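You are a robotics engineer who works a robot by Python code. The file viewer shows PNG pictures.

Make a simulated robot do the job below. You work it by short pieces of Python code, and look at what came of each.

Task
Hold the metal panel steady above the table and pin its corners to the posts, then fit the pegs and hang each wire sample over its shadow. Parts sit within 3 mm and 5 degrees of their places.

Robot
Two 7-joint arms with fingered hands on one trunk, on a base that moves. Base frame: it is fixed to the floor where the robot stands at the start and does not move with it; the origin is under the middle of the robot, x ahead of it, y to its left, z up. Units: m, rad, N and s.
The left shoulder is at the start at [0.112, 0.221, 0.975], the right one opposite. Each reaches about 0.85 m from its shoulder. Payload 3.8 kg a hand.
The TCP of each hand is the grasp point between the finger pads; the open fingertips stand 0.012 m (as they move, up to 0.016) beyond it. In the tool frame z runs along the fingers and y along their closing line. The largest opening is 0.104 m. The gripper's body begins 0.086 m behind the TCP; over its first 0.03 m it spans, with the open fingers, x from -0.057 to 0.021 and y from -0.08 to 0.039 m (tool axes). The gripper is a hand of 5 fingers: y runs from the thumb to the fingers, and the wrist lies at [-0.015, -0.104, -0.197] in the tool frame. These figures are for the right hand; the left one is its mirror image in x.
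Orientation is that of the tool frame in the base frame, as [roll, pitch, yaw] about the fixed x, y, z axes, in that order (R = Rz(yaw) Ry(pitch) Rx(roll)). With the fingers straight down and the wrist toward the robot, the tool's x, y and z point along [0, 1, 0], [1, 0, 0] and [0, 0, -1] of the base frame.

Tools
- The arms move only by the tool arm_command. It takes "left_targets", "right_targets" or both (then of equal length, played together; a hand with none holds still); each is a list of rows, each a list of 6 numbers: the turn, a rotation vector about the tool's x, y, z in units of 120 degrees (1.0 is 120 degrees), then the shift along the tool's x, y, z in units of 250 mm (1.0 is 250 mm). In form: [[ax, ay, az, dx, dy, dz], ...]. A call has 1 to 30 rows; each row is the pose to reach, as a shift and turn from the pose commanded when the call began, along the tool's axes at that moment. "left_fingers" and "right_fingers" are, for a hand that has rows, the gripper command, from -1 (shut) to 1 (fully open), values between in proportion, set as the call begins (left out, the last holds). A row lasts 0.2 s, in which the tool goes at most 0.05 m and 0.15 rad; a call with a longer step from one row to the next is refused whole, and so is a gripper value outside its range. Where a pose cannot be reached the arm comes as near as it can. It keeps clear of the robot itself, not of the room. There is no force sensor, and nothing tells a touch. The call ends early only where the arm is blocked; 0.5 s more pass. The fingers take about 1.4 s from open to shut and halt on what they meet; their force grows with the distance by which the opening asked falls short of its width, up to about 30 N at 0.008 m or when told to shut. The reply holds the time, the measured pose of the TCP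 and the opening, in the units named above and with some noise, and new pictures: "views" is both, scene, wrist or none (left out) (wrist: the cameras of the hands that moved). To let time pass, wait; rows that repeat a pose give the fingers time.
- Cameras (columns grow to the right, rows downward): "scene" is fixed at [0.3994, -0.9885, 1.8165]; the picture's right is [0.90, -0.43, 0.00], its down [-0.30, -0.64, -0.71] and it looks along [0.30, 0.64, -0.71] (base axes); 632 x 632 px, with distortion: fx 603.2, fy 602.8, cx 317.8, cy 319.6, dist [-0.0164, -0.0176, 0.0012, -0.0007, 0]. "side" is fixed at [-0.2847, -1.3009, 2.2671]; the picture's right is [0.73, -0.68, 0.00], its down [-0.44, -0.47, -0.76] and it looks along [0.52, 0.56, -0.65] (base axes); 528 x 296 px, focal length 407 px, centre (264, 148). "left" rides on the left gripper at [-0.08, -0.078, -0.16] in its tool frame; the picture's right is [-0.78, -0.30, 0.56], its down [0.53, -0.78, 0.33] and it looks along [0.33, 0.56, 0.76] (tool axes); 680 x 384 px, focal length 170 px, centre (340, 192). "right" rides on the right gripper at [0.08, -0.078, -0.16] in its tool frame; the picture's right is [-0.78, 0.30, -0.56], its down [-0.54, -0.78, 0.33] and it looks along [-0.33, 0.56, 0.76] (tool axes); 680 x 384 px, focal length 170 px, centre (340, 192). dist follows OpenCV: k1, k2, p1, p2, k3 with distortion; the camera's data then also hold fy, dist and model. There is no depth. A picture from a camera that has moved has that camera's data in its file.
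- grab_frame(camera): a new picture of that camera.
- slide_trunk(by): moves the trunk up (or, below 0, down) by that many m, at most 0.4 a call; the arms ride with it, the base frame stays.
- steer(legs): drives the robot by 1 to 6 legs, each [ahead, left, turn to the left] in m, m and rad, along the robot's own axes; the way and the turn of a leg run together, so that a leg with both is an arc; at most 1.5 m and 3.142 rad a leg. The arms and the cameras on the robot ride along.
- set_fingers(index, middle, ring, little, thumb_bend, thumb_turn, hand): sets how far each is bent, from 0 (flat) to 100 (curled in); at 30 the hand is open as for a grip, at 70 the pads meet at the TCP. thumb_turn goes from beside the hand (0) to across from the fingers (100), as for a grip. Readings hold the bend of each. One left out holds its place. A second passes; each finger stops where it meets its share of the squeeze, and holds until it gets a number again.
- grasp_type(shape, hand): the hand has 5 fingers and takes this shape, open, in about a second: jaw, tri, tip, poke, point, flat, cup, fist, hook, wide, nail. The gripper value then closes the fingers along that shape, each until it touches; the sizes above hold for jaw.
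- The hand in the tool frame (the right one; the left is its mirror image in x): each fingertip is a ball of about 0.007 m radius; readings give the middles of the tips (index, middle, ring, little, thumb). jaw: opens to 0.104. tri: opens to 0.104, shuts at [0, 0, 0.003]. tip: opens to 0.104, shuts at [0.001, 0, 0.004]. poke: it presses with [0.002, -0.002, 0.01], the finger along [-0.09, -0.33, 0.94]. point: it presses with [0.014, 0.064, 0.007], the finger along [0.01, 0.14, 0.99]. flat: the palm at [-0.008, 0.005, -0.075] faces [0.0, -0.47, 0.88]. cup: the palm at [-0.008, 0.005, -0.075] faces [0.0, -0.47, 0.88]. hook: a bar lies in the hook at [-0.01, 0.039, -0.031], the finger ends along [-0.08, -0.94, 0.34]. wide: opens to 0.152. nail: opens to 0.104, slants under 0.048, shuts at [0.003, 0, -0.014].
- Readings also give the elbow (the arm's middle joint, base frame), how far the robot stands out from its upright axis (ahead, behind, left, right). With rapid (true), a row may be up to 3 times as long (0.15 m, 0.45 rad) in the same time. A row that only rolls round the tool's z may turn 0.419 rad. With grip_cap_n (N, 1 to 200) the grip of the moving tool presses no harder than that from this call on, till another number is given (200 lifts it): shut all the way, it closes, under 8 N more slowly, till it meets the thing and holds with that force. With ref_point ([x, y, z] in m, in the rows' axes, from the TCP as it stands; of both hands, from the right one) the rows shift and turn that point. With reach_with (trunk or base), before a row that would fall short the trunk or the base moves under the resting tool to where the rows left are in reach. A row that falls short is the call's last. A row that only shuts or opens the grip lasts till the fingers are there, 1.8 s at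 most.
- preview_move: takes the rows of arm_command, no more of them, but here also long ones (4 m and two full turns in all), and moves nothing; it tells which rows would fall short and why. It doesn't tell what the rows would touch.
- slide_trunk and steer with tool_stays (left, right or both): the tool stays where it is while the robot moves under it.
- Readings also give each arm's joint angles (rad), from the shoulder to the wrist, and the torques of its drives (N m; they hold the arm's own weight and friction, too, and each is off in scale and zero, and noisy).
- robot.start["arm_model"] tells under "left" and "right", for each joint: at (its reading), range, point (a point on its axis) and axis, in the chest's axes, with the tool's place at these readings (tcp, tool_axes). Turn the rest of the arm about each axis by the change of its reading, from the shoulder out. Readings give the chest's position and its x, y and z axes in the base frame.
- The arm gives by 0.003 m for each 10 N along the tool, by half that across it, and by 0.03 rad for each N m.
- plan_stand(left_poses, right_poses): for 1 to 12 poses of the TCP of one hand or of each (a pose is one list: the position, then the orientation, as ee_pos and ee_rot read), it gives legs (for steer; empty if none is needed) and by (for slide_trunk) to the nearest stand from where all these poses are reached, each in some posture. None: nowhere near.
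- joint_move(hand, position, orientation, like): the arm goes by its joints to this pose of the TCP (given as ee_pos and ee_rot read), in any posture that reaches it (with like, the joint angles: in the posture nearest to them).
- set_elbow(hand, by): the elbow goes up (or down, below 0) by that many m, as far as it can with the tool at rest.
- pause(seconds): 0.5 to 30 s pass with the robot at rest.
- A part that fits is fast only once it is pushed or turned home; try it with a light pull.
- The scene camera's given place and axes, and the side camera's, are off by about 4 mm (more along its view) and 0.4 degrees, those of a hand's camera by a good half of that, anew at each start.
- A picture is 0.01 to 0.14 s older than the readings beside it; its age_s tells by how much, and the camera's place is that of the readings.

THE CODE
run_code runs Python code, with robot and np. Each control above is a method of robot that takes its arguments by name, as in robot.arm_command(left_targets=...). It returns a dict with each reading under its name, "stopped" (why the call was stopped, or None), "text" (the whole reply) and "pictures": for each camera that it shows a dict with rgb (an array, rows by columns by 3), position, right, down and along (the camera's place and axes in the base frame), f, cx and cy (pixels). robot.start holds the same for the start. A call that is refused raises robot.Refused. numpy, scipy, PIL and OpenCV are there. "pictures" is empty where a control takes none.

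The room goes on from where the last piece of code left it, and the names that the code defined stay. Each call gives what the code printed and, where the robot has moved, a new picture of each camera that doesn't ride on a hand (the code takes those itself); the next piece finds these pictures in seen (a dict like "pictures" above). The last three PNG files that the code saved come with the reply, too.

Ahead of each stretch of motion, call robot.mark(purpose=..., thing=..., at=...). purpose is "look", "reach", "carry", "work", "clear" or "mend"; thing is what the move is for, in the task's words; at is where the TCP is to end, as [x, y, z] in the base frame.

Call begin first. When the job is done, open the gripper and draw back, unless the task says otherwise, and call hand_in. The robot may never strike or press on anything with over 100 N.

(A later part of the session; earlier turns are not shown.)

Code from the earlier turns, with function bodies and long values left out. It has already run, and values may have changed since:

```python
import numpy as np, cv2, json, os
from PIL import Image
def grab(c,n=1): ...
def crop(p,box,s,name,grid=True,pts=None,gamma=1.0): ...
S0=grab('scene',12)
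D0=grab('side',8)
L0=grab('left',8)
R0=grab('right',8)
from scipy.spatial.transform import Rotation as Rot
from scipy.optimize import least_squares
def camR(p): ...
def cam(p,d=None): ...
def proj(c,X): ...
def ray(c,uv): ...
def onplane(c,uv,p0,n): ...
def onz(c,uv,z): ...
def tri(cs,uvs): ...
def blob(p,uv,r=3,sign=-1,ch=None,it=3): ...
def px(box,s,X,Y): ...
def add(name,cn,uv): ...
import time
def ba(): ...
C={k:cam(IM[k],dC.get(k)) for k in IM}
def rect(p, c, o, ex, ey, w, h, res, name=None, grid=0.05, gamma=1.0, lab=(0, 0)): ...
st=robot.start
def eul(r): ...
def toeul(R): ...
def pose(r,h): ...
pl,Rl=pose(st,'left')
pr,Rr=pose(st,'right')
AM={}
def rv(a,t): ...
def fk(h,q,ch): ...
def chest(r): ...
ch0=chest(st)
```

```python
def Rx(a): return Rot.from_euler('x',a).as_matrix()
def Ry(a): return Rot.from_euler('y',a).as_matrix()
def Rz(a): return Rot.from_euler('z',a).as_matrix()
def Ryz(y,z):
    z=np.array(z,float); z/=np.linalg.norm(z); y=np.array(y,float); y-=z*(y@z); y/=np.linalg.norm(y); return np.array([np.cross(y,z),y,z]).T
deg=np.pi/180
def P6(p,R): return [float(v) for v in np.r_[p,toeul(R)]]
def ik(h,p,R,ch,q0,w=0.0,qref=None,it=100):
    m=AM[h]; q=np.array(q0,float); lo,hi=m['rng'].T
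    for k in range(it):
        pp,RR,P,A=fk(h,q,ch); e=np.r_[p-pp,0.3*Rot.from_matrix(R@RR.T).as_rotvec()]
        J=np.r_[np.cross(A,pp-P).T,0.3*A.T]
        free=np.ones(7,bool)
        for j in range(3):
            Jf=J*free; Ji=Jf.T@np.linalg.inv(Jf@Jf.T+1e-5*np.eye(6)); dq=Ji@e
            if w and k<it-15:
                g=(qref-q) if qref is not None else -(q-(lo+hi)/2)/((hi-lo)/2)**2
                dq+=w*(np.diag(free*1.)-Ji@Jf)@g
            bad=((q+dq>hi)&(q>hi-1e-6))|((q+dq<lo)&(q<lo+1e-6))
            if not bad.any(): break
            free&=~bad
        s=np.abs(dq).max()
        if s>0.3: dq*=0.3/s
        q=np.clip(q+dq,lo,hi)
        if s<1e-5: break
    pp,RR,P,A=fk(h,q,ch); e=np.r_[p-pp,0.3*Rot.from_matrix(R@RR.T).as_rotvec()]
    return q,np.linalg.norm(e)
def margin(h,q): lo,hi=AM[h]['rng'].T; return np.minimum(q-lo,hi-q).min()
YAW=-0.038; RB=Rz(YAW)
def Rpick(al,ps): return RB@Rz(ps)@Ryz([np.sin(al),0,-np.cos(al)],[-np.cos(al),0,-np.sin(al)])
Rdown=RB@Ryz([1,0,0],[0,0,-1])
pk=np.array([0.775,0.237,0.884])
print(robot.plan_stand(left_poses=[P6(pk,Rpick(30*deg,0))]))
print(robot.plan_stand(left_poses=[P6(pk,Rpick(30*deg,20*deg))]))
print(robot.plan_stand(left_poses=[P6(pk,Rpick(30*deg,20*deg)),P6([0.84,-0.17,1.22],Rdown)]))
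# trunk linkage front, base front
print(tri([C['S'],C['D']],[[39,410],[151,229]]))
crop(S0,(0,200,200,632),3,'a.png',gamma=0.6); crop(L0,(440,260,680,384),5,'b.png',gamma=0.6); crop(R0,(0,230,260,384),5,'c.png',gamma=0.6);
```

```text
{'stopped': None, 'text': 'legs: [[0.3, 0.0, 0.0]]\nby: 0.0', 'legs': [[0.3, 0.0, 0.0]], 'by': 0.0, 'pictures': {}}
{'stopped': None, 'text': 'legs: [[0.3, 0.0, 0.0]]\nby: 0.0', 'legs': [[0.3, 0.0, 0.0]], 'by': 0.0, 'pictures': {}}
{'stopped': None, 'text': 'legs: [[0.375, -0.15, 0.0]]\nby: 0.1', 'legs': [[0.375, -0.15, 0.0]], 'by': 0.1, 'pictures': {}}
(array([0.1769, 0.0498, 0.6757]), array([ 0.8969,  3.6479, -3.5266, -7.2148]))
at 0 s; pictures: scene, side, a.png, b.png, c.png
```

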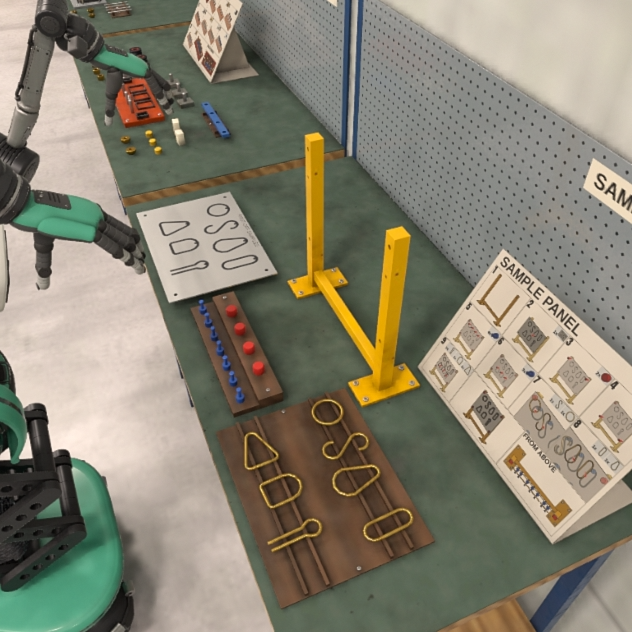

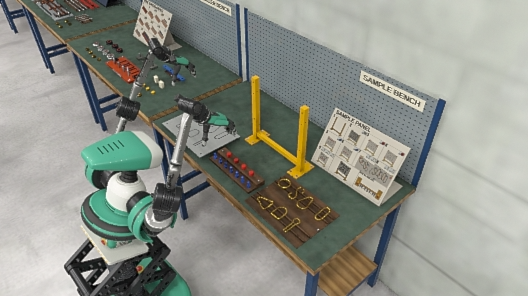

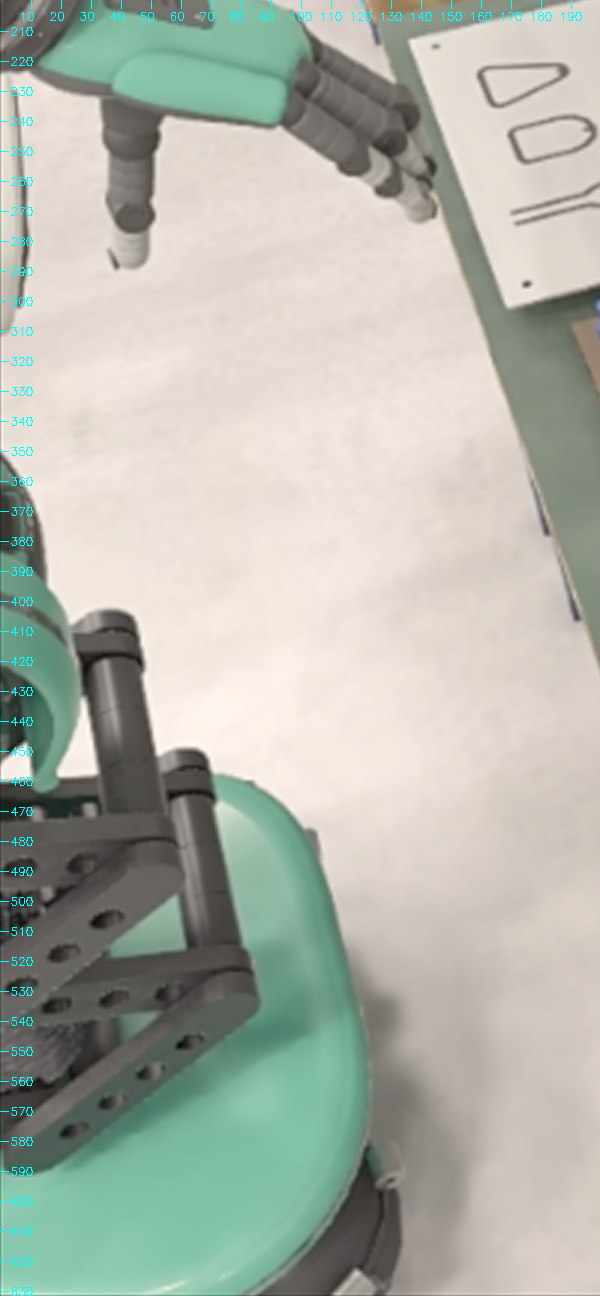

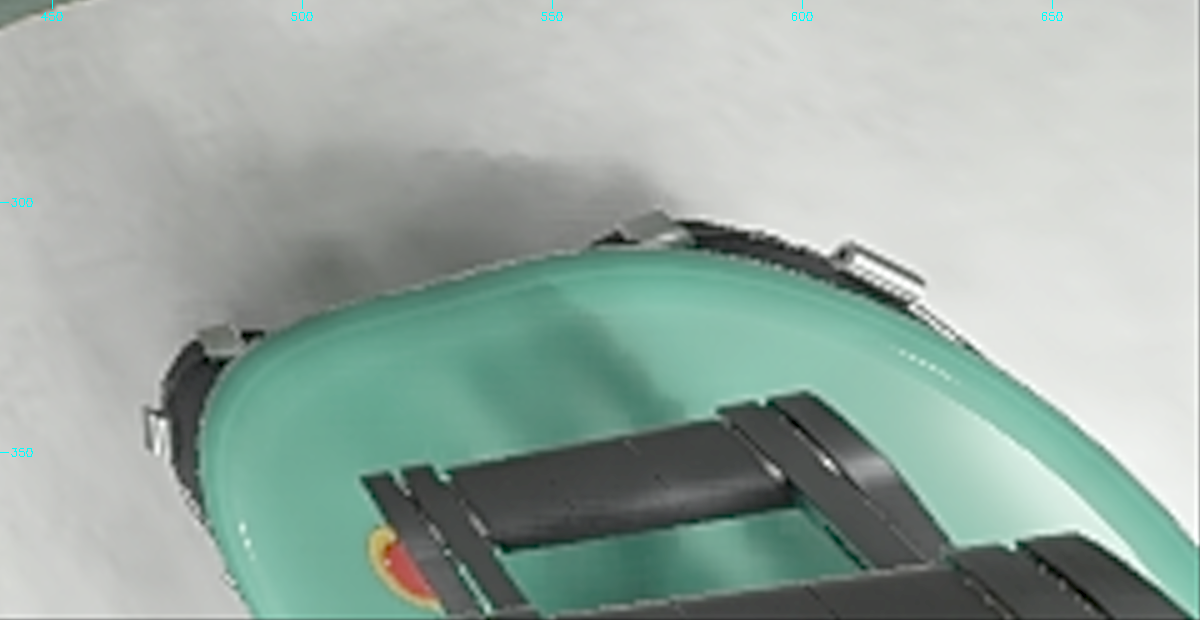

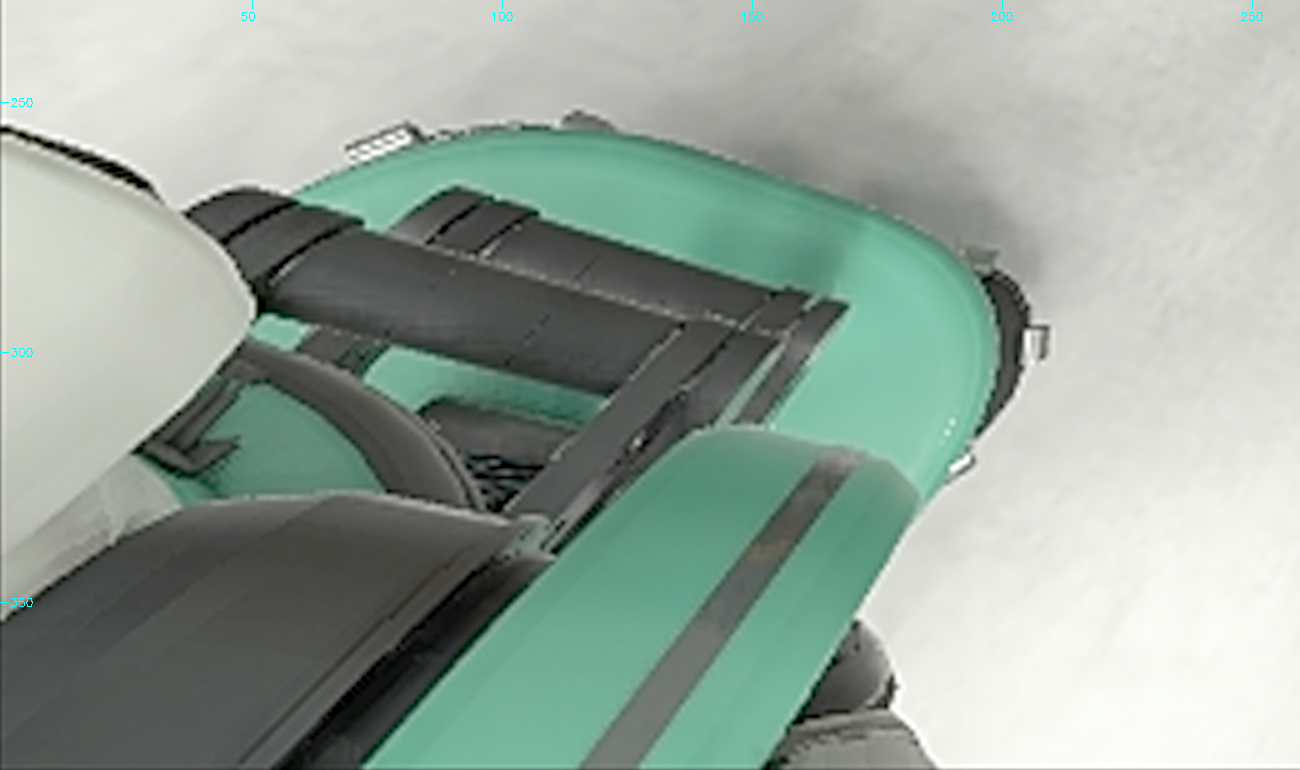

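```python
def sym(c,a,b):
    f=lambda x: np.r_[proj(c,[x[0],x[1],x[2]])-a,proj(c,[x[0],-x[1],x[2]])-b]
    s=least_squares(f,[0.2,0.1,0.6]); return s.x,s.fun
print('upper bar',sym(C['S'],[38,410],[52,490])); print('lower bar',sym(C['S'],[63,456],[77,532]))
print('upper bar front R',sym(C['R'],[49,267],[156,297])); print('lower bar front R',sym(C['R'],[91,266],[169,290]))
print('lower bar front L',sym(C['L'],[512,354],[601,338]))
print('base corner',sym(C['S'],[103,480],[131,595]))
print('head front', onplane(C['S'],[8,270],[0,0,0],[0,1,0]), onplane(C['D'],[162,150],[0,0,0],[0,1,0]))
rng=np.random.default_rng(0)
def iks(h,p,R,ch,n=24):
    lo,hi=AM[h]['rng'].T; out=[]
    for i in range(n):
        q,e=ik(h,p,R,ch,lo+(hi-lo)*rng.uniform(.1,.9,7),w=0.3,it=70)
        if e<1e-3 and not any(np.abs(q-o).max()<0.3 for o in out): out.append(q)
    return sorted(out,key=lambda q:-margin(h,q))
def chat(dx,dy,dz,yaw=0): return Rz(yaw)@np.array([0.074,0,0.9898+dz])+[dx,dy,0],Rz(yaw)@ch0[1]
for dx,dy,dz in [(0.22,-0.08,0.25),(0.25,-0.08,0.3),(0.25,-0.08,0.2)]:
    ch=chat(dx,dy,dz); print('stand',dx,dy,dz)
    for nm,p,R in [('pick0',pk,Rpick(30*deg,0)),('pick20',pk,Rpick(30*deg,20*deg)),('hold',[0.84,-0.17,1.22],Rdown)]:
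        for q in iks('left',np.array(p),R,ch,12)[:3]: print('  ',nm,np.round(q,2),round(margin('left',q),2),np.round(fk('left',q,ch)[2][3],2))
```

```text
upper bar (array([0.161 , 0.1209, 0.6125]), array([-0.2165,  0.0387,  0.194 , -0.0353]))
lower bar (array([0.16  , 0.1191, 0.4086]), array([-0.7619,  0.1543,  0.6911, -0.1423]))
upper bar front R (array([0.1773, 0.128 , 0.6079]), array([ 0.0272, -0.0963, -0.0322,  0.1141]))
lower bar front R (array([0.1793, 0.127 , 0.4107]), array([-0.0577,  0.1911,  0.0657, -0.2175]))
lower bar front L (array([0.1892, 0.1216, 0.4521]), array([ 0.1094,  0.5693, -0.0946, -0.4923]))
base corner (array([0.2128, 0.1947, 0.1288]), array([-0.5107,  0.1277,  0.4442, -0.1132]))
head front [0.2548 0.     1.1213] [0.3091 0.     1.1012]
stand 0.22 -0.08 0.25
   pick0 [ 1.38  0.51 -0.81  0.81  0.95 -1.94  0.09] 0.07 [0.57 0.26 1.1 ]
   pick0 [ 1.64  0.61 -1.48  0.81 -1.63  1.74 -2.98] 0.03 [0.58 0.28 1.15]
   pick0 [ 1.32 -0.06  0.6   0.81 -0.69 -2.01 -0.46] 0.0 [0.58 0.14 1.08]
   pick20 [ 1.62  0.69 -1.47  0.83 -1.51  1.7  -2.7 ] 0.3 [0.56 0.3  1.15]
   pick20 [ 1.35  0.58 -0.79  0.83  1.09 -1.91  0.4 ] 0.1 [0.56 0.28 1.1 ]
   pick20 [ 2.03 -0.01  2.49  0.83  0.7   1.41  2.94] 0.06 [0.62 0.16 1.23]
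   hold [ 1.94 -0.05 -0.95  1.27  0.73 -1.84  0.95] 0.17 [0.62 0.1  1.24]
stand 0.25 -0.08 0.3
   pick0 [ 1.25  0.58 -0.84  0.94  1.01 -1.85  0.15] 0.15 [0.57 0.28 1.13]
   pick0 [ 1.24 -0.18  0.82  0.94 -0.91 -1.89 -0.56] 0.12 [0.6  0.11 1.1 ]
   pick0 [ 1.73 -0.29  1.88  0.94  1.26  1.47  2.5 ] 0.11 [0.64 0.08 1.21]
   pick20 [ 1.48  0.75 -1.39  0.94 -1.58  1.62 -2.66] 0.34 [0.57 0.32 1.18]
   pick20 [ 1.64 -0.24  1.72  0.95  1.52  1.6   2.73] 0.16 [0.64 0.1  1.19]
   pick20 [ 1.18  0.62 -0.7   0.95  1.05 -1.85  0.42] 0.15 [0.56 0.29 1.12]
   hold [ 2.3   0.16 -1.57  1.49 -1.84  1.48 -1.84] 0.53 [0.64 0.16 1.38]
   hold [ 1.79  0.01 -0.98  1.49  0.68 -1.88  1.04] 0.12 [0.65 0.12 1.25]
stand 0.25 -0.08 0.2
   pick0 [ 1.63  0.79 -1.37  1.15 -1.63  1.85 -2.83] 0.16 [0.58 0.33 1.11]
   pick0 [-0.95  2.49  0.75  1.15  2.17 -1.47  0.21] 0.08 [0.6  0.3  1.22]
   pick0 [ 1.61 -0.4   1.33  1.15  1.61  1.83  2.36] 0.0 [0.63 0.05 1.09]
   pick20 [ 1.59  0.87 -1.31  1.15 -1.55  1.81 -2.55] 0.2 [0.56 0.35 1.11]
   pick20 [ 1.74 -0.34  1.57  1.15  1.52  1.79  2.62] 0.06 [0.64 0.07 1.12]
   pick20 [ 1.31  0.76 -0.78  1.15  1.25 -2.01  0.56] 0.0 [0.56 0.33 1.06]
   hold [ 2.46  0.1  -1.5   1.28 -1.7   1.57 -2.  ] 0.44 [0.61 0.14 1.32]
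   hold [ 2.07 -0.04 -0.96  1.28  0.86 -1.91  0.99] 0.1 [0.65 0.1  1.23]
at 0 s; pictures: none, as the robot has not moved
```

```python
def Rins(phi): # tool z to the panel; phi=0 thumb left, 90 deg thumb down
    return RB@Ryz([0,-np.cos(phi),np.sin(phi)],[1,0,0])
def Rtop(phi): # tool z down; phi=0 thumb left, 90 deg thumb toward the robot
    return RB@Ryz([np.sin(phi),-np.cos(phi),0],[0,0,-1])
T=[('pinpick',[0.635,-0.22,0.9],Rtop(90*deg)),('pinpick0',[0.635,-0.04,0.9],Rtop(45*deg)),('TR',[0.82,-0.341,1.218],Rins(90*deg)),('TL',[0.83,0,1.218],Rins(90*deg)),('TL45',[0.83,0,1.218],Rins(45*deg)),
('BR',[0.82,-0.341,0.998],Rins(0)),('BL',[0.83,0,0.998],Rins(0)),('pegpick',[0.585,0.0,0.88],Rtop(0)),('pegpickR',[0.575,-0.265,0.88],Rtop(0)),('peg',[0.82,-0.055,1.21],Rins(0)),('pegR',[0.82,-0.29,1.21],Rins(0)),
('ring',[0.72,-0.36,0.875],Rtop(0)),('oval',[0.71,-0.62,0.875],Rtop(0)),('cotter',[0.56,-0.57,0.875],Rtop(0)),('tri',[0.57,-0.39,0.875],Rtop(90*deg))]
for dx,dy,dz in [(0.25,-0.08,0.27),(0.15,-0.12,0.27)]:
    ch=chat(dx,dy,dz); print('stand',dx,dy,dz)
    for nm,p,R in T:
        for q in iks('right',np.array(p),R,ch,10)[:3]:
            if q[1]<1.6: print('  ',nm,np.round(q,2),round(margin('right',q),2),np.round(fk('right',q,ch)[2][3],2))
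```

```text
stand 0.25 -0.08 0.27
   pinpick0 [ 0.17 -0.34 -0.9   1.91  2.05  1.9  -1.88] 0.06 [ 0.33 -0.18  0.98]
   pinpick0 [ 0.29 -0.26 -0.95  1.91 -0.97 -2.01  1.33] 0.0 [ 0.36 -0.2   0.97]
   pinpick0 [ 1.67  0.04 -1.84  1.91  0.97 -2.01  2.72] 0.0 [ 0.64 -0.28  1.16]
   TR [ 0.15  0.84 -0.08  2.35 -1.46 -0.69  1.98] 0.17 [ 0.35 -0.52  1.05]
   TR [ 0.17  0.1   0.14  2.35  0.2   0.06 -0.05] 0.17 [ 0.33 -0.33  0.96]
   TL [ 0.9   0.07 -1.08  1.85 -1.56 -1.1   1.37] 0.47 [ 0.52 -0.3   1.  ]
   TL [ 0.57 -0.16 -0.83  1.85  1.22  0.75 -1.7 ] 0.24 [ 0.44 -0.23  0.97]
   TL45 [ 0.64 -0.4  -0.86  1.6   1.19  1.25 -1.09] 0.0 [ 0.45 -0.17  1.  ]
   BR [ 0.16  0.27 -0.38  2.02  1.81  1.14 -0.17] 0.49 [ 0.33 -0.37  0.96]
   BR [ 0.21  0.37 -0.44  2.02 -1.27 -1.24  3.  ] 0.0 [ 0.34 -0.39  0.97]
   BL [ 0.69 -0.4  -0.95  1.08  1.61  1.69 -0.02] 0.0 [ 0.46 -0.16  1.01]
   pegpick [ 1.76 -0.25 -1.94  1.53 -1.55  1.86  0.31] 0.14 [ 0.63 -0.2   1.19]
   pegpickR [ 1.6   0.75 -1.89  2.34  1.1  -2.01 -2.97] 0.0 [ 0.58 -0.48  1.16]
   pegpickR [-0.1  -0.2  -0.46  2.34 -1.1  -2.01  1.51] 0.0 [ 0.26 -0.23  0.98]
   pegpickR [-0.1  -0.2  -0.46  2.34  2.04  2.01 -1.63] 0.0 [ 0.26 -0.23  0.98]
   peg [ 0.89 -0.28 -0.96  1.73 -1.4  -1.8   2.47] 0.12 [ 0.51 -0.2   1.02]
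   peg [ 0.73 -0.4  -0.87  1.73  1.57  1.63 -0.69] 0.0 [ 0.47 -0.17  1.01]
   peg [ 2.61 -0.28 -2.18  1.73  1.18 -2.01 -2.3 ] 0.0 [ 0.59 -0.2   1.4 ]
   pegR [ 0.58  0.16 -0.51  2.34  2.04  1.48 -0.85] 0.17 [ 0.45 -0.33  0.97]
   pegR [ 0.61  0.22 -0.53  2.34 -1.07 -1.54  2.32] 0.17 [ 0.46 -0.35  0.97]
   pegR [ 2.66  0.52 -2.42  2.34 -2.51  2.01  0.8 ] 0.0 [ 0.57 -0.43  1.4 ]
   ring [ 0.41 -0.04 -0.11  1.98 -0.76 -2.01  1.39] 0.0 [ 0.4  -0.29  0.96]
   ring [ 1.26  0.93 -1.32  1.98  0.76 -2.01  2.58] 0.0 [ 0.52 -0.52  1.13]
   ring [ 0.41 -0.04 -0.11  1.98  2.39  2.01 -1.75] 0.0 [ 0.4  -0.29  0.96]
   oval [ 0.85  1.45 -0.91  1.79  0.76 -1.48  2.1 ] 0.53 [ 0.4  -0.59  1.2 ]
   oval [ 0.73  1.43 -0.77  1.79 -2.4   1.49 -1.06] 0.47 [ 0.4  -0.59  1.2 ]
   cotter [-0.14  0.19  0.54  2.32 -0.21 -1.72  1.18] 0.19 [ 0.25 -0.37  0.99]
stand 0.15 -0.12 0.27
   pinpick [ 0.73  0.68 -0.86  2.23  0.17 -1.55  1.05] 0.28 [ 0.36 -0.51  1.03]
   pinpick [ 1.34  0.87 -1.48  2.23 -2.74  1.42 -1.68] 0.12 [ 0.44 -0.55  1.13]
   pinpick0 [ 0.61 -0.4  -0.8   1.51  2.34  1.93 -1.75] 0.0 [ 0.34 -0.21  1.  ]
   pinpick0 [ 1.47 -0.04 -1.58  1.51  0.63 -2.01  2.27] 0.0 [ 0.52 -0.3   1.12]
   TR [ 0.6   0.59 -0.33  2.    1.65  0.56 -1.26] 0.51 [ 0.35 -0.49  1.01]
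   TR [ 0.68  0.73 -0.46  2.   -1.41 -0.7   1.91] 0.51 [ 0.36 -0.53  1.04]
   TR [ 0.51  0.02  0.01  2.    0.37  0.08 -0.37] 0.42 [ 0.33 -0.35  0.96]
   TL [ 1.16 -0.08 -1.06  1.38 -1.51 -1.09  1.6 ] 0.32 [ 0.48 -0.29  1.05]
   TL [ 0.81 -0.38 -0.63  1.38  1.    0.7  -1.41] 0.02 [ 0.4  -0.22  1.02]
   TL45 [ 1.24 -0.37 -1.02  1.04 -1.43 -1.53  2.25] 0.03 [ 0.47 -0.21  1.09]
   TL45 [ 1.19 -0.4  -0.95  1.04  1.61  1.48 -0.89] 0.0 [ 0.46 -0.2   1.08]
   BR [ 0.5   0.1  -0.41  1.65  1.8   1.11 -0.18] 0.5 [ 0.33 -0.36  0.96]
   BR [ 1.98  0.36 -2.45  1.65 -2.86  1.83  0.91] 0.0 [ 0.54 -0.43  1.23]
   BR [ 0.56  0.23 -0.53  1.65 -1.23 -1.23  3.  ] 0.0 [ 0.34 -0.39  0.97]
   pegpick [ 1.72 -0.4  -1.9   1.02 -1.67  1.9  -0.07] 0.0 [ 0.51 -0.2   1.18]
   pegpickR [ 1.71  0.55 -1.85  1.98 -1.94  1.94 -0.03] 0.07 [ 0.52 -0.47  1.18]
   pegpickR [ 0.25 -0.37 -0.36  1.98  2.01  2.01 -1.66] 0.0 [ 0.26 -0.23  0.98]
   pegpickR [ 0.25 -0.37 -0.36  1.98 -1.13 -2.01  1.48] 0.0 [ 0.26 -0.23  0.98]
   peg [ 1.19 -0.4  -0.87  1.22 -1.2  -1.73  2.71] 0.0 [ 0.47 -0.21  1.08]
   peg [ 1.19 -0.4  -0.86  1.22  1.93  1.72 -0.44] 0.0 [ 0.46 -0.21  1.08]
   peg [ 2.17 -0.25 -1.98  1.22  0.56 -2.01 -2.76] 0.0 [ 0.53 -0.24  1.3 ]
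   pegR [ 0.87  0.08 -0.54  1.93 -1.06 -1.46  2.42] 0.48 [ 0.42 -0.35  1.  ]
   pegR [ 0.81 -0.01 -0.48  1.93  2.01  1.38 -0.76] 0.39 [ 0.41 -0.32  0.99]
   pegR [ 1.93  0.61 -1.7   1.93 -0.   -2.   -3.  ] 0.0 [ 0.52 -0.49  1.24]
   ring [ 1.85  0.6  -1.95  1.53 -1.97  1.7  -0.51] 0.31 [ 0.52 -0.48  1.21]
   ring [ 0.74 -0.11 -0.14  1.53  2.39  1.96 -1.64] 0.05 [ 0.39 -0.3   0.99]
   ring [ 1.32  0.61 -1.23  1.53  0.64 -2.01  2.38] 0.0 [ 0.47 -0.48  1.11]
   oval [ 1.23  1.1  -1.12  1.46 -2.45  1.6  -1.15] 0.41 [ 0.39 -0.59  1.15]
   oval [ 0.74  0.68 -0.19  1.46  0.05 -1.77  1.56] 0.24 [ 0.37 -0.52  1.04]
   oval [ 0.92  0.97 -0.65  1.46 -2.69  1.7  -1.3 ] 0.17 [ 0.38 -0.57  1.1 ]
   cotter [ 0.69  1.47 -0.84  2.11 -2.41  1.64 -0.79] 0.37 [ 0.3  -0.63  1.2 ]
   cotter [ 0.41 -0.25  0.53  2.11  2.37  1.59 -2.3 ] 0.15 [ 0.3  -0.28  0.96]
   tri [-0.24  0.97  0.05  2.43  0.33 -1.08  0.8 ] 0.09 [ 0.19 -0.58  1.09]
   tri [ 0.39  1.55 -0.73  2.43  0.28 -0.92  1.41] 0.09 [ 0.28 -0.63  1.22]
at 0 s; pictures: none, as the robot has not moved
```

```python
def cost_q(h,q,ch):
    lo,hi=AM[h]['rng'].T; m=np.minimum(q-lo,hi-q)
    c=np.sum(np.clip(0.5-m,0,None)**2)*4+np.clip(0.45-abs(q[5]),0,None)**2*4+np.clip(0.9-q[3],0,None)**2*3+np.clip(q[1]-1.25,0,None)**2*4
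    P=fk(h,q,ch)[2]; e=P[3]
    c+=np.clip(0.99-e[2],0,None)**2*200*(e[0]>0.4)
    el=(e-ch[0])@ch[1]; c+=np.clip(0.24-np.hypot(el[0]*0.9,el[1]),0,None)**2*200
    return c
def sweep(h,p,R,ch,seed):
    # walk along the self motion from a seed, return the best posture
    q,e=ik(h,p,R,ch,seed,it=40)
    if e>1e-3: return None,9
    best=(q,cost_q(h,q,ch)); lo,hi=AM[h]['rng'].T
    for sg in (1,-1):
        qq=q.copy(); last=None
        for k in range(14):
            pp,RR,P,A=fk(h,qq,ch); J=np.r_[np.cross(A,pp-P).T,A.T]; n=np.linalg.svd(J)[2][-1]
            n=n*sg*np.sign(n[2]+1e-9) if last is None else n*np.sign(n@last)
            last=n; q2,e=ik(h,p,R,ch,np.clip(qq+0.25*n,lo,hi),it=4)
            if e>2e-3 or np.abs(q2-qq).max()<0.03: break
            qq=q2; c=cost_q(h,qq,ch)
            if c<best[1]: best=(qq,c)
    return best
SEED={'left':[np.array([1.5,0.5,-1.2,1.0,1.2,-1.6,0.5])],'right':[np.array([0.9,0.7,-0.8,1.8,0.3,-1.5,1.3]),np.array([0.9,0.7,-0.8,1.8,0.3-np.pi,1.5,1.3-np.pi]),np.array([0.8,0.3,-0.6,1.6,1.6,1.1,-0.8]),np.array([0.8,0.3,-0.6,1.6,1.6-np.pi,-1.1,-0.8+np.pi])]}
def best(h,p,R,ch,seeds=None):
    o=[sweep(h,np.array(p,float),R,ch,s) for s in (seeds or SEED[h])]; return min(o,key=lambda a:a[1])
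def Rgrip(al,ps): # hand on the panel's top edge; al: turn about the edge (panel frame), ps: lean within the panel
    return RB@Ry(-al)@Rz(ps)@Ryz([0,0,-1],[-1,0,0])
print(Rgrip(25*deg,0),Rgrip(90*deg,10*deg))
t0=time.time()
for s in [(0.25,-0.05,0.27,0),(0.2,0.0,0.25,-0.3),(0.2,0.05,0.3,-0.3),(0.18,0.05,0.25,-0.45),(0.22,0.0,0.3,-0.2),(0.15,0.0,0.3,-0.3)]:
    ch=chat(*s); print('stand',s)
    for nm,p,R in [('pick',[0.80,0.237,0.887],Rgrip(25*deg,10*deg)),('hold',[0.84,-0.17,1.22],Rgrip(90*deg,10*deg))]:
        q,c=best('left',p,R,ch); print('  ',nm,None if q is None else np.round(q,2),round(c,2))
    for nm,p,f in [('pin1',[0.635,-0.22,0.9],Rtop),('pin4',[0.64,-0.04,0.9],Rtop),('TR',[0.82,-0.341,1.218],Rins),('TL',[0.83,0,1.218],Rins),('BR',[0.82,-0.341,0.998],Rins),('BL',[0.83,0,0.998],Rins),('pegL',[0.585,0,0.88],Rtop),('ring',[0.72,-0.36,0.875],Rtop),('cotter',[0.56,-0.57,0.875],Rtop),('hring',[0.82,-0.055,1.18],Rins)]:
        print('  ',nm,[round(best('right',p,f(a*deg),ch)[1],2) for a in (0,45,90,135)])
print(time.time()-t0)
```

```text
[[ 0.038   0.4223 -0.9057]
 [ 0.9993 -0.0161  0.0344]
 [ 0.     -0.9063 -0.4226]] [[ 0.0374  0.9993 -0.0066]
 [ 0.9841 -0.038  -0.1735]
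 [-0.1736 -0.     -0.9848]]
stand (0.25, -0.05, 0.27, 0)
   pick [ 1.79  0.47 -2.09  0.61  2.16 -1.61  0.15] 0.29
   hold [ 2.19  0.15 -1.38  1.46  1.22 -1.49  1.33] 0.0
   pin1 [np.float64(0.31), np.float64(1.06), 9, np.float64(0.91)]
   pin4 [np.float64(0.26), np.float64(0.15), np.float64(0.27), np.float64(0.42)]
   TR [np.float64(0.71), np.float64(0.54), np.float64(0.38), np.float64(1.29)]
   TL [np.float64(1.22), np.float64(0.16), np.float64(0.0), np.float64(0.1)]
   BR [np.float64(0.0), np.float64(0.0), np.float64(0.0), np.float64(0.0)]
   BL [np.float64(0.73), np.float64(0.29), np.float64(0.0), np.float64(0.0)]
   pegL [np.float64(0.59), np.float64(0.57), np.float64(0.24), np.float64(0.43)]
   ring [np.float64(0.12), np.float64(0.19), np.float64(0.22), np.float64(0.0)]
   cotter [np.float64(0.27), np.float64(0.3), np.float64(0.02), np.float64(0.0)]
   hring [np.float64(0.56), np.float64(0.01), np.float64(0.0), np.float64(0.24)]
stand (0.2, 0.0, 0.25, -0.3)
   pick [ 1.83  0.87 -2.02  0.82  2.11 -1.6   0.26] 0.05
   hold [ 2.32  0.41 -1.54  1.44  1.31 -1.47  1.35] 0.0
   pin1 [np.float64(0.1), np.float64(0.08), np.float64(0.27), np.float64(0.04)]
   pin4 [np.float64(0.89), np.float64(0.25), np.float64(0.0), np.float64(0.0)]
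   TR [np.float64(0.0), np.float64(0.0), np.float64(0.0), np.float64(0.0)]
   TL [np.float64(1.67), np.float64(0.49), np.float64(0.01), np.float64(0.0)]
   BR [np.float64(0.0), np.float64(0.0), np.float64(0.0), np.float64(0.0)]
   BL [9, np.float64(0.88), np.float64(0.14), np.float64(0.0)]
   pegL [np.float64(1.25), np.float64(0.66), np.float64(0.02), np.float64(0.05)]
   ring [np.float64(0.01), np.float64(0.0), np.float64(0.0), np.float64(0.0)]
   cotter [np.float64(0.01), np.float64(0.0), np.float64(0.57), np.float64(0.0)]
   hring [np.float64(0.79), np.float64(0.1), np.float64(0.0), np.float64(0.0)]
stand (0.2, 0.05, 0.3, -0.3)
   pick [ 1.72  0.72 -2.02  0.72  2.17 -1.51  0.28] 0.1
   hold [ 2.14  0.27 -1.44  1.35  1.12 -1.49  1.38] 0.0
   pin1 [np.float64(0.08), np.float64(0.03), np.float64(0.1), np.float64(0.0)]
   pin4 [np.float64(0.43), np.float64(0.05), np.float64(0.01), np.float64(0.0)]
   TR [np.float64(0.0), np.float64(0.0), np.float64(0.0), np.float64(0.0)]
   TL [np.float64(0.8), np.float64(0.13), np.float64(0.0), np.float64(0.0)]
   BR [np.float64(0.0), np.float64(0.0), np.float64(0.0), np.float64(0.0)]
   BL [np.float64(0.68), np.float64(0.61), np.float64(0.06), np.float64(0.0)]
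   pegL [np.float64(0.7), np.float64(0.28), np.float64(0.03), np.float64(0.04)]
   ring [np.float64(0.0), np.float64(0.0), np.float64(0.0), np.float64(0.0)]
   cotter [np.float64(0.0), np.float64(0.0), np.float64(0.0), np.float64(0.0)]
   hring [np.float64(0.28), np.float64(0.0), np.float64(0.0), np.float64(0.0)]
stand (0.18, 0.05, 0.25, -0.45)
   pick [ 1.82  1.02 -1.99  0.9   2.11 -1.57  0.33] 0.02
   hold [ 2.31  0.48 -1.56  1.38  1.28 -1.5   1.36] 0.0
   pin1 [np.float64(0.05), np.float64(0.0), np.float64(0.01), np.float64(0.0)]
   pin4 [np.float64(1.09), np.float64(0.23), np.float64(0.0), np.float64(0.0)]
   TR [np.float64(0.0), np.float64(0.0), np.float64(0.0), np.float64(0.0)]
   TL [9, np.float64(0.62), np.float64(0.07), np.float64(0.0)]
   BR [np.float64(0.0), np.float64(0.0), np.float64(0.0), np.float64(0.0)]
   BL [9, 9, np.float64(0.41), np.float64(0.01)]
   pegL [np.float64(1.38), np.float64(0.55), np.float64(0.0), np.float64(0.0)]
   ring [np.float64(0.0), np.float64(0.0), np.float64(0.0), np.float64(0.0)]
   cotter [np.float64(0.0), np.float64(0.0), np.float64(0.0), np.float64(0.0)]
   hring [np.float64(0.72), np.float64(0.16), np.float64(0.0), np.float64(0.0)]
stand (0.22, 0.0, 0.3, -0.2)
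   pick [ 1.73  0.66 -2.05  0.68  2.15 -1.53  0.21] 0.14
   hold [ 2.13  0.29 -1.42  1.48  1.14 -1.5   1.39] 0.0
   pin1 [np.float64(0.15), np.float64(0.2), np.float64(0.38), np.float64(0.11)]
   pin4 [np.float64(0.48), np.float64(0.15), np.float64(0.03), np.float64(0.04)]
   TR [np.float64(0.07), np.float64(0.01), np.float64(0.0), np.float64(0.0)]
   TL [np.float64(1.05), np.float64(0.21), np.float64(0.0), np.float64(0.0)]
   BR [np.float64(0.0), np.float64(0.0), np.float64(0.0), np.float64(0.0)]
   BL [np.float64(0.81), np.float64(0.58), np.float64(0.03), np.float64(0.0)]
   pegL [np.float64(0.82), np.float64(0.5), np.float64(0.04), np.float64(0.09)]
   ring [np.float64(0.01), np.float64(0.0), np.float64(0.0), np.float64(0.0)]
   cotter [np.float64(0.0), np.float64(0.0), np.float64(0.0), np.float64(0.0)]
   hring [np.float64(0.43), np.float64(0.01), np.float64(0.0), np.float64(0.0)]
stand (0.15, 0.0, 0.3, -0.3)
   pick None 9
   hold [ 2.12  0.38 -1.43  1.31  1.13 -1.43  1.24] 0.0
   pin1 [np.float64(0.07), np.float64(0.0), np.float64(0.0), np.float64(0.0)]
   pin4 [np.float64(1.13), np.float64(0.24), np.float64(0.0), np.float64(0.0)]
   TR [np.float64(0.0), np.float64(0.0), np.float64(0.0), np.float64(0.0)]
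   TL [9, np.float64(0.69), np.float64(0.08), np.float64(0.0)]
   BR [np.float64(0.0), np.float64(0.0), np.float64(0.0), np.float64(0.0)]
   BL [9, 9, 9, np.float64(0.06)]
   pegL [np.float64(1.46), np.float64(0.55), np.float64(0.0), np.float64(0.0)]
   ring [np.float64(0.0), np.float64(0.0), np.float64(0.0), np.float64(0.0)]
   cotter [np.float64(0.0), np.float64(0.0), np.float64(0.0), np.float64(0.0)]
   hring [np.float64(0.71), np.float64(0.21), np.float64(0.0), np.float64(0.0)]
14.333182334899902
at 0 s; pictures: none, as the robot has not moved
```

```python
from scipy.spatial.transform import Slerp
from scipy.interpolate import CubicSpline
LOG=[]; CMD={}; LAST=dict(st)
def upd(r,sync=None):
    global LAST
    LAST={k:v for k,v in r.items() if k not in('pictures',)}; LOG.append(LAST)
    for h in (sync or []): CMD[h]=pose(r,h)
    if r.get('stopped'): print('STOPPED:',r['stopped'])
    return r
def show(r=None,hs=('left','right')):
    r=r or LAST
    for h in hs:
        p,R=pose(r,h); d=''
        if h in CMD: d=' dev mm %s mrad %s'%(np.round((p-CMD[h][0])*1e3,1),np.round(Rot.from_matrix(R@CMD[h][1].T).as_rotvec()*1e3,0))
        print(h,p,np.round(r[h+'_ee_rot'],3),'open',r[h+'_opening'],d); print('   q',r[h+'_joint angles'],'tau',r[h+'_joint torques'],'bend',r[h+'_bend'])
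    print('t',r['clock'],'base',r['robot x, y, heading'],'chest',r['chest position'],r['chest axes'][0])
CMD={h:pose(st,h) for h in ('left','right')}
for h in ('left','right'):
    q=np.array(st[h+'_joint angles']); p,R=pose(st,h)
    for dz in np.arange(0.01,0.275,0.01):
        q,e=ik(h,p,R,chat(0,0,dz),q,it=20)
        if abs(dz*100%9)<0.01 or dz>0.265: print(h,round(dz,2),np.round(q,2),round(e,4),np.round(fk(h,q,chat(0,0,dz))[2][3],2))
for i in range(3): print(robot.grab_frame(camera='left')['pictures']['left']['position'])
print(L0['position'])
```

```text
left 0.09 [ 2.5   0.52 -1.06  1.23  1.33 -1.99  0.64] 0.0 [0.33 0.34 1.22]
left 0.18 [ 2.3   0.7  -1.05  1.59  1.35 -1.9   0.8 ] 0.0 [0.33 0.39 1.25]
left 0.27 [ 2.12  0.84 -1.09  1.85  1.31 -1.78  0.91] 0.0 [0.32 0.42 1.3 ]
right 0.09 [ 0.59  2.27  0.72  1.55 -0.94  1.73 -2.71] 0.0 [ 0.09 -0.43  1.27]
right 0.18 [ 0.71  2.01  0.62  1.92 -1.08  1.67 -2.56] 0.0 [ 0.09 -0.48  1.3 ]
right 0.27 [ 0.83  1.68  0.48  2.22 -1.31  1.73 -2.43] 0.0 [ 0.11 -0.51  1.3 ]
[0.4868 0.0873 1.4389]
[0.4868 0.0873 1.4389]
[0.4868 0.0873 1.4389]
[0.4868 0.0873 1.4389]
at 0 s; pictures: none, as the robot has not moved
```

```python
robot.mark(purpose='reach',thing='metal panel',at=[0.78,0.237,0.887])
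r=upd(robot.slide_trunk(by=0.27,tool_stays='both')); show(); print(r['text'])
```

```text
left [0.5645 0.169  1.2783] [-3.138  0.     1.572] open 0.1039  dev mm [ 0.3 -0.2 -1.2] mrad [0. 0. 0.]
   q [1.733, 0.705, -1.168, 1.55, 1.185, -1.613, 0.759] tau [15.57, -0.65, 7.44, 0.35, -0.47, 0.6, -0.01] bend [30.0, 30.0, 30.0, 30.0, 30.0, 97.0]
right [ 0.3919 -0.3054  1.3071] [3.141 0.    1.569] open 0.1035  dev mm [-0.3  0.9 -0.9] mrad [0. 0. 0.]
   q [0.253, 1.99, 0.335, 2.08, -1.288, 1.285, -2.513] tau [6.77, 8.85, 6.39, -4.59, -0.37, -0.63, -0.11] bend [30.0, 30.0, 30.0, 30.0, 30.0, 97.0]
t 4.6 base [0.0015, 0.0011, -0.002] chest [-0.0214, 0.0001, 1.2793] [0.9995, 0.0, -0.0319]
clock: 4.6
left_ee_pos: [0.5645, 0.169, 1.2783]
left_ee_rot: [-3.138, 0.0, 1.572]
left_opening: 0.1039
left_shape: jaw
left_bend: [30.0, 30.0, 30.0, 30.0, 30.0, 97.0]
left_fingertips: [[-0.0063, 0.058, 0.0032], [0.011, 0.058, 0.0044], [0.028, 0.0595, 0.0001], [0.0426, 0.0573, -0.0195], [0.0004, -0.0592, 0.0014]]
left_joint angles: [1.733, 0.705, -1.168, 1.55, 1.185, -1.613, 0.759]
left_joint torques: [15.57, -0.65, 7.44, 0.35, -0.47, 0.6, -0.01]
left_elbow: [0.2573, 0.3871, 1.3221]
right_ee_pos: [0.3919, -0.3054, 1.3071]
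right_ee_rot: [3.141, 0.0, 1.569]
right_opening: 0.1035
right_shape: jaw
right_bend: [30.0, 30.0, 30.0, 30.0, 30.0, 97.0]
right_fingertips: [[0.0059, 0.0579, 0.0027], [-0.011, 0.0594, 0.0033], [-0.0282, 0.0589, -0.0004], [-0.0431, 0.0569, -0.0194], [0.0002, -0.0589, 0.0016]]
right_joint angles: [0.253, 1.99, 0.335, 2.08, -1.288, 1.285, -2.513]
right_joint torques: [6.77, 8.85, 6.39, -4.59, -0.37, -0.63, -0.11]
right_elbow: [0.0168, -0.4823, 1.4089]
trunk travel left (down, up): [-0.35, 0.107]
robot x, y, heading: [0.0015, 0.0011, -0.002]
stands out: [0.64, 0.316, 0.467, 0.562]
chest position: [-0.0214, 0.0001, 1.2793]
chest axes: [[0.9995, 0.0, -0.0319], [0.0, 1.0, 0.0], [0.0319, 0.0, 0.9995]]
at 5 s; pictures: scene, side
```

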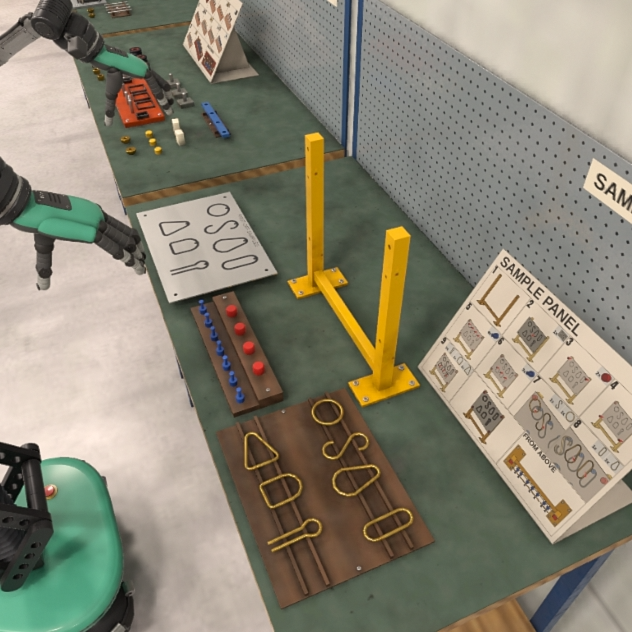

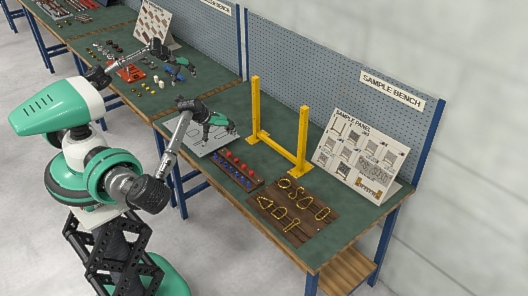

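```python
S1=grab('scene',4); D1=grab('side',6); L1=grab('left',4); R1=grab('right',4)
crop(D1,(0,60,220,296),5,'a.png',gamma=0.7); crop(S1,(0,400,140,632),4,'b.png',gamma=0.6)
im=np.vstack([crop(L1,(340,184,680,384),3.5,None,gamma=0.6),crop(R1,(0,184,340,384),3.5,None,gamma=0.6)]); Image.fromarray(im).save('c.png')
```

```text
at 5 s; pictures: a.png, b.png, c.png
```

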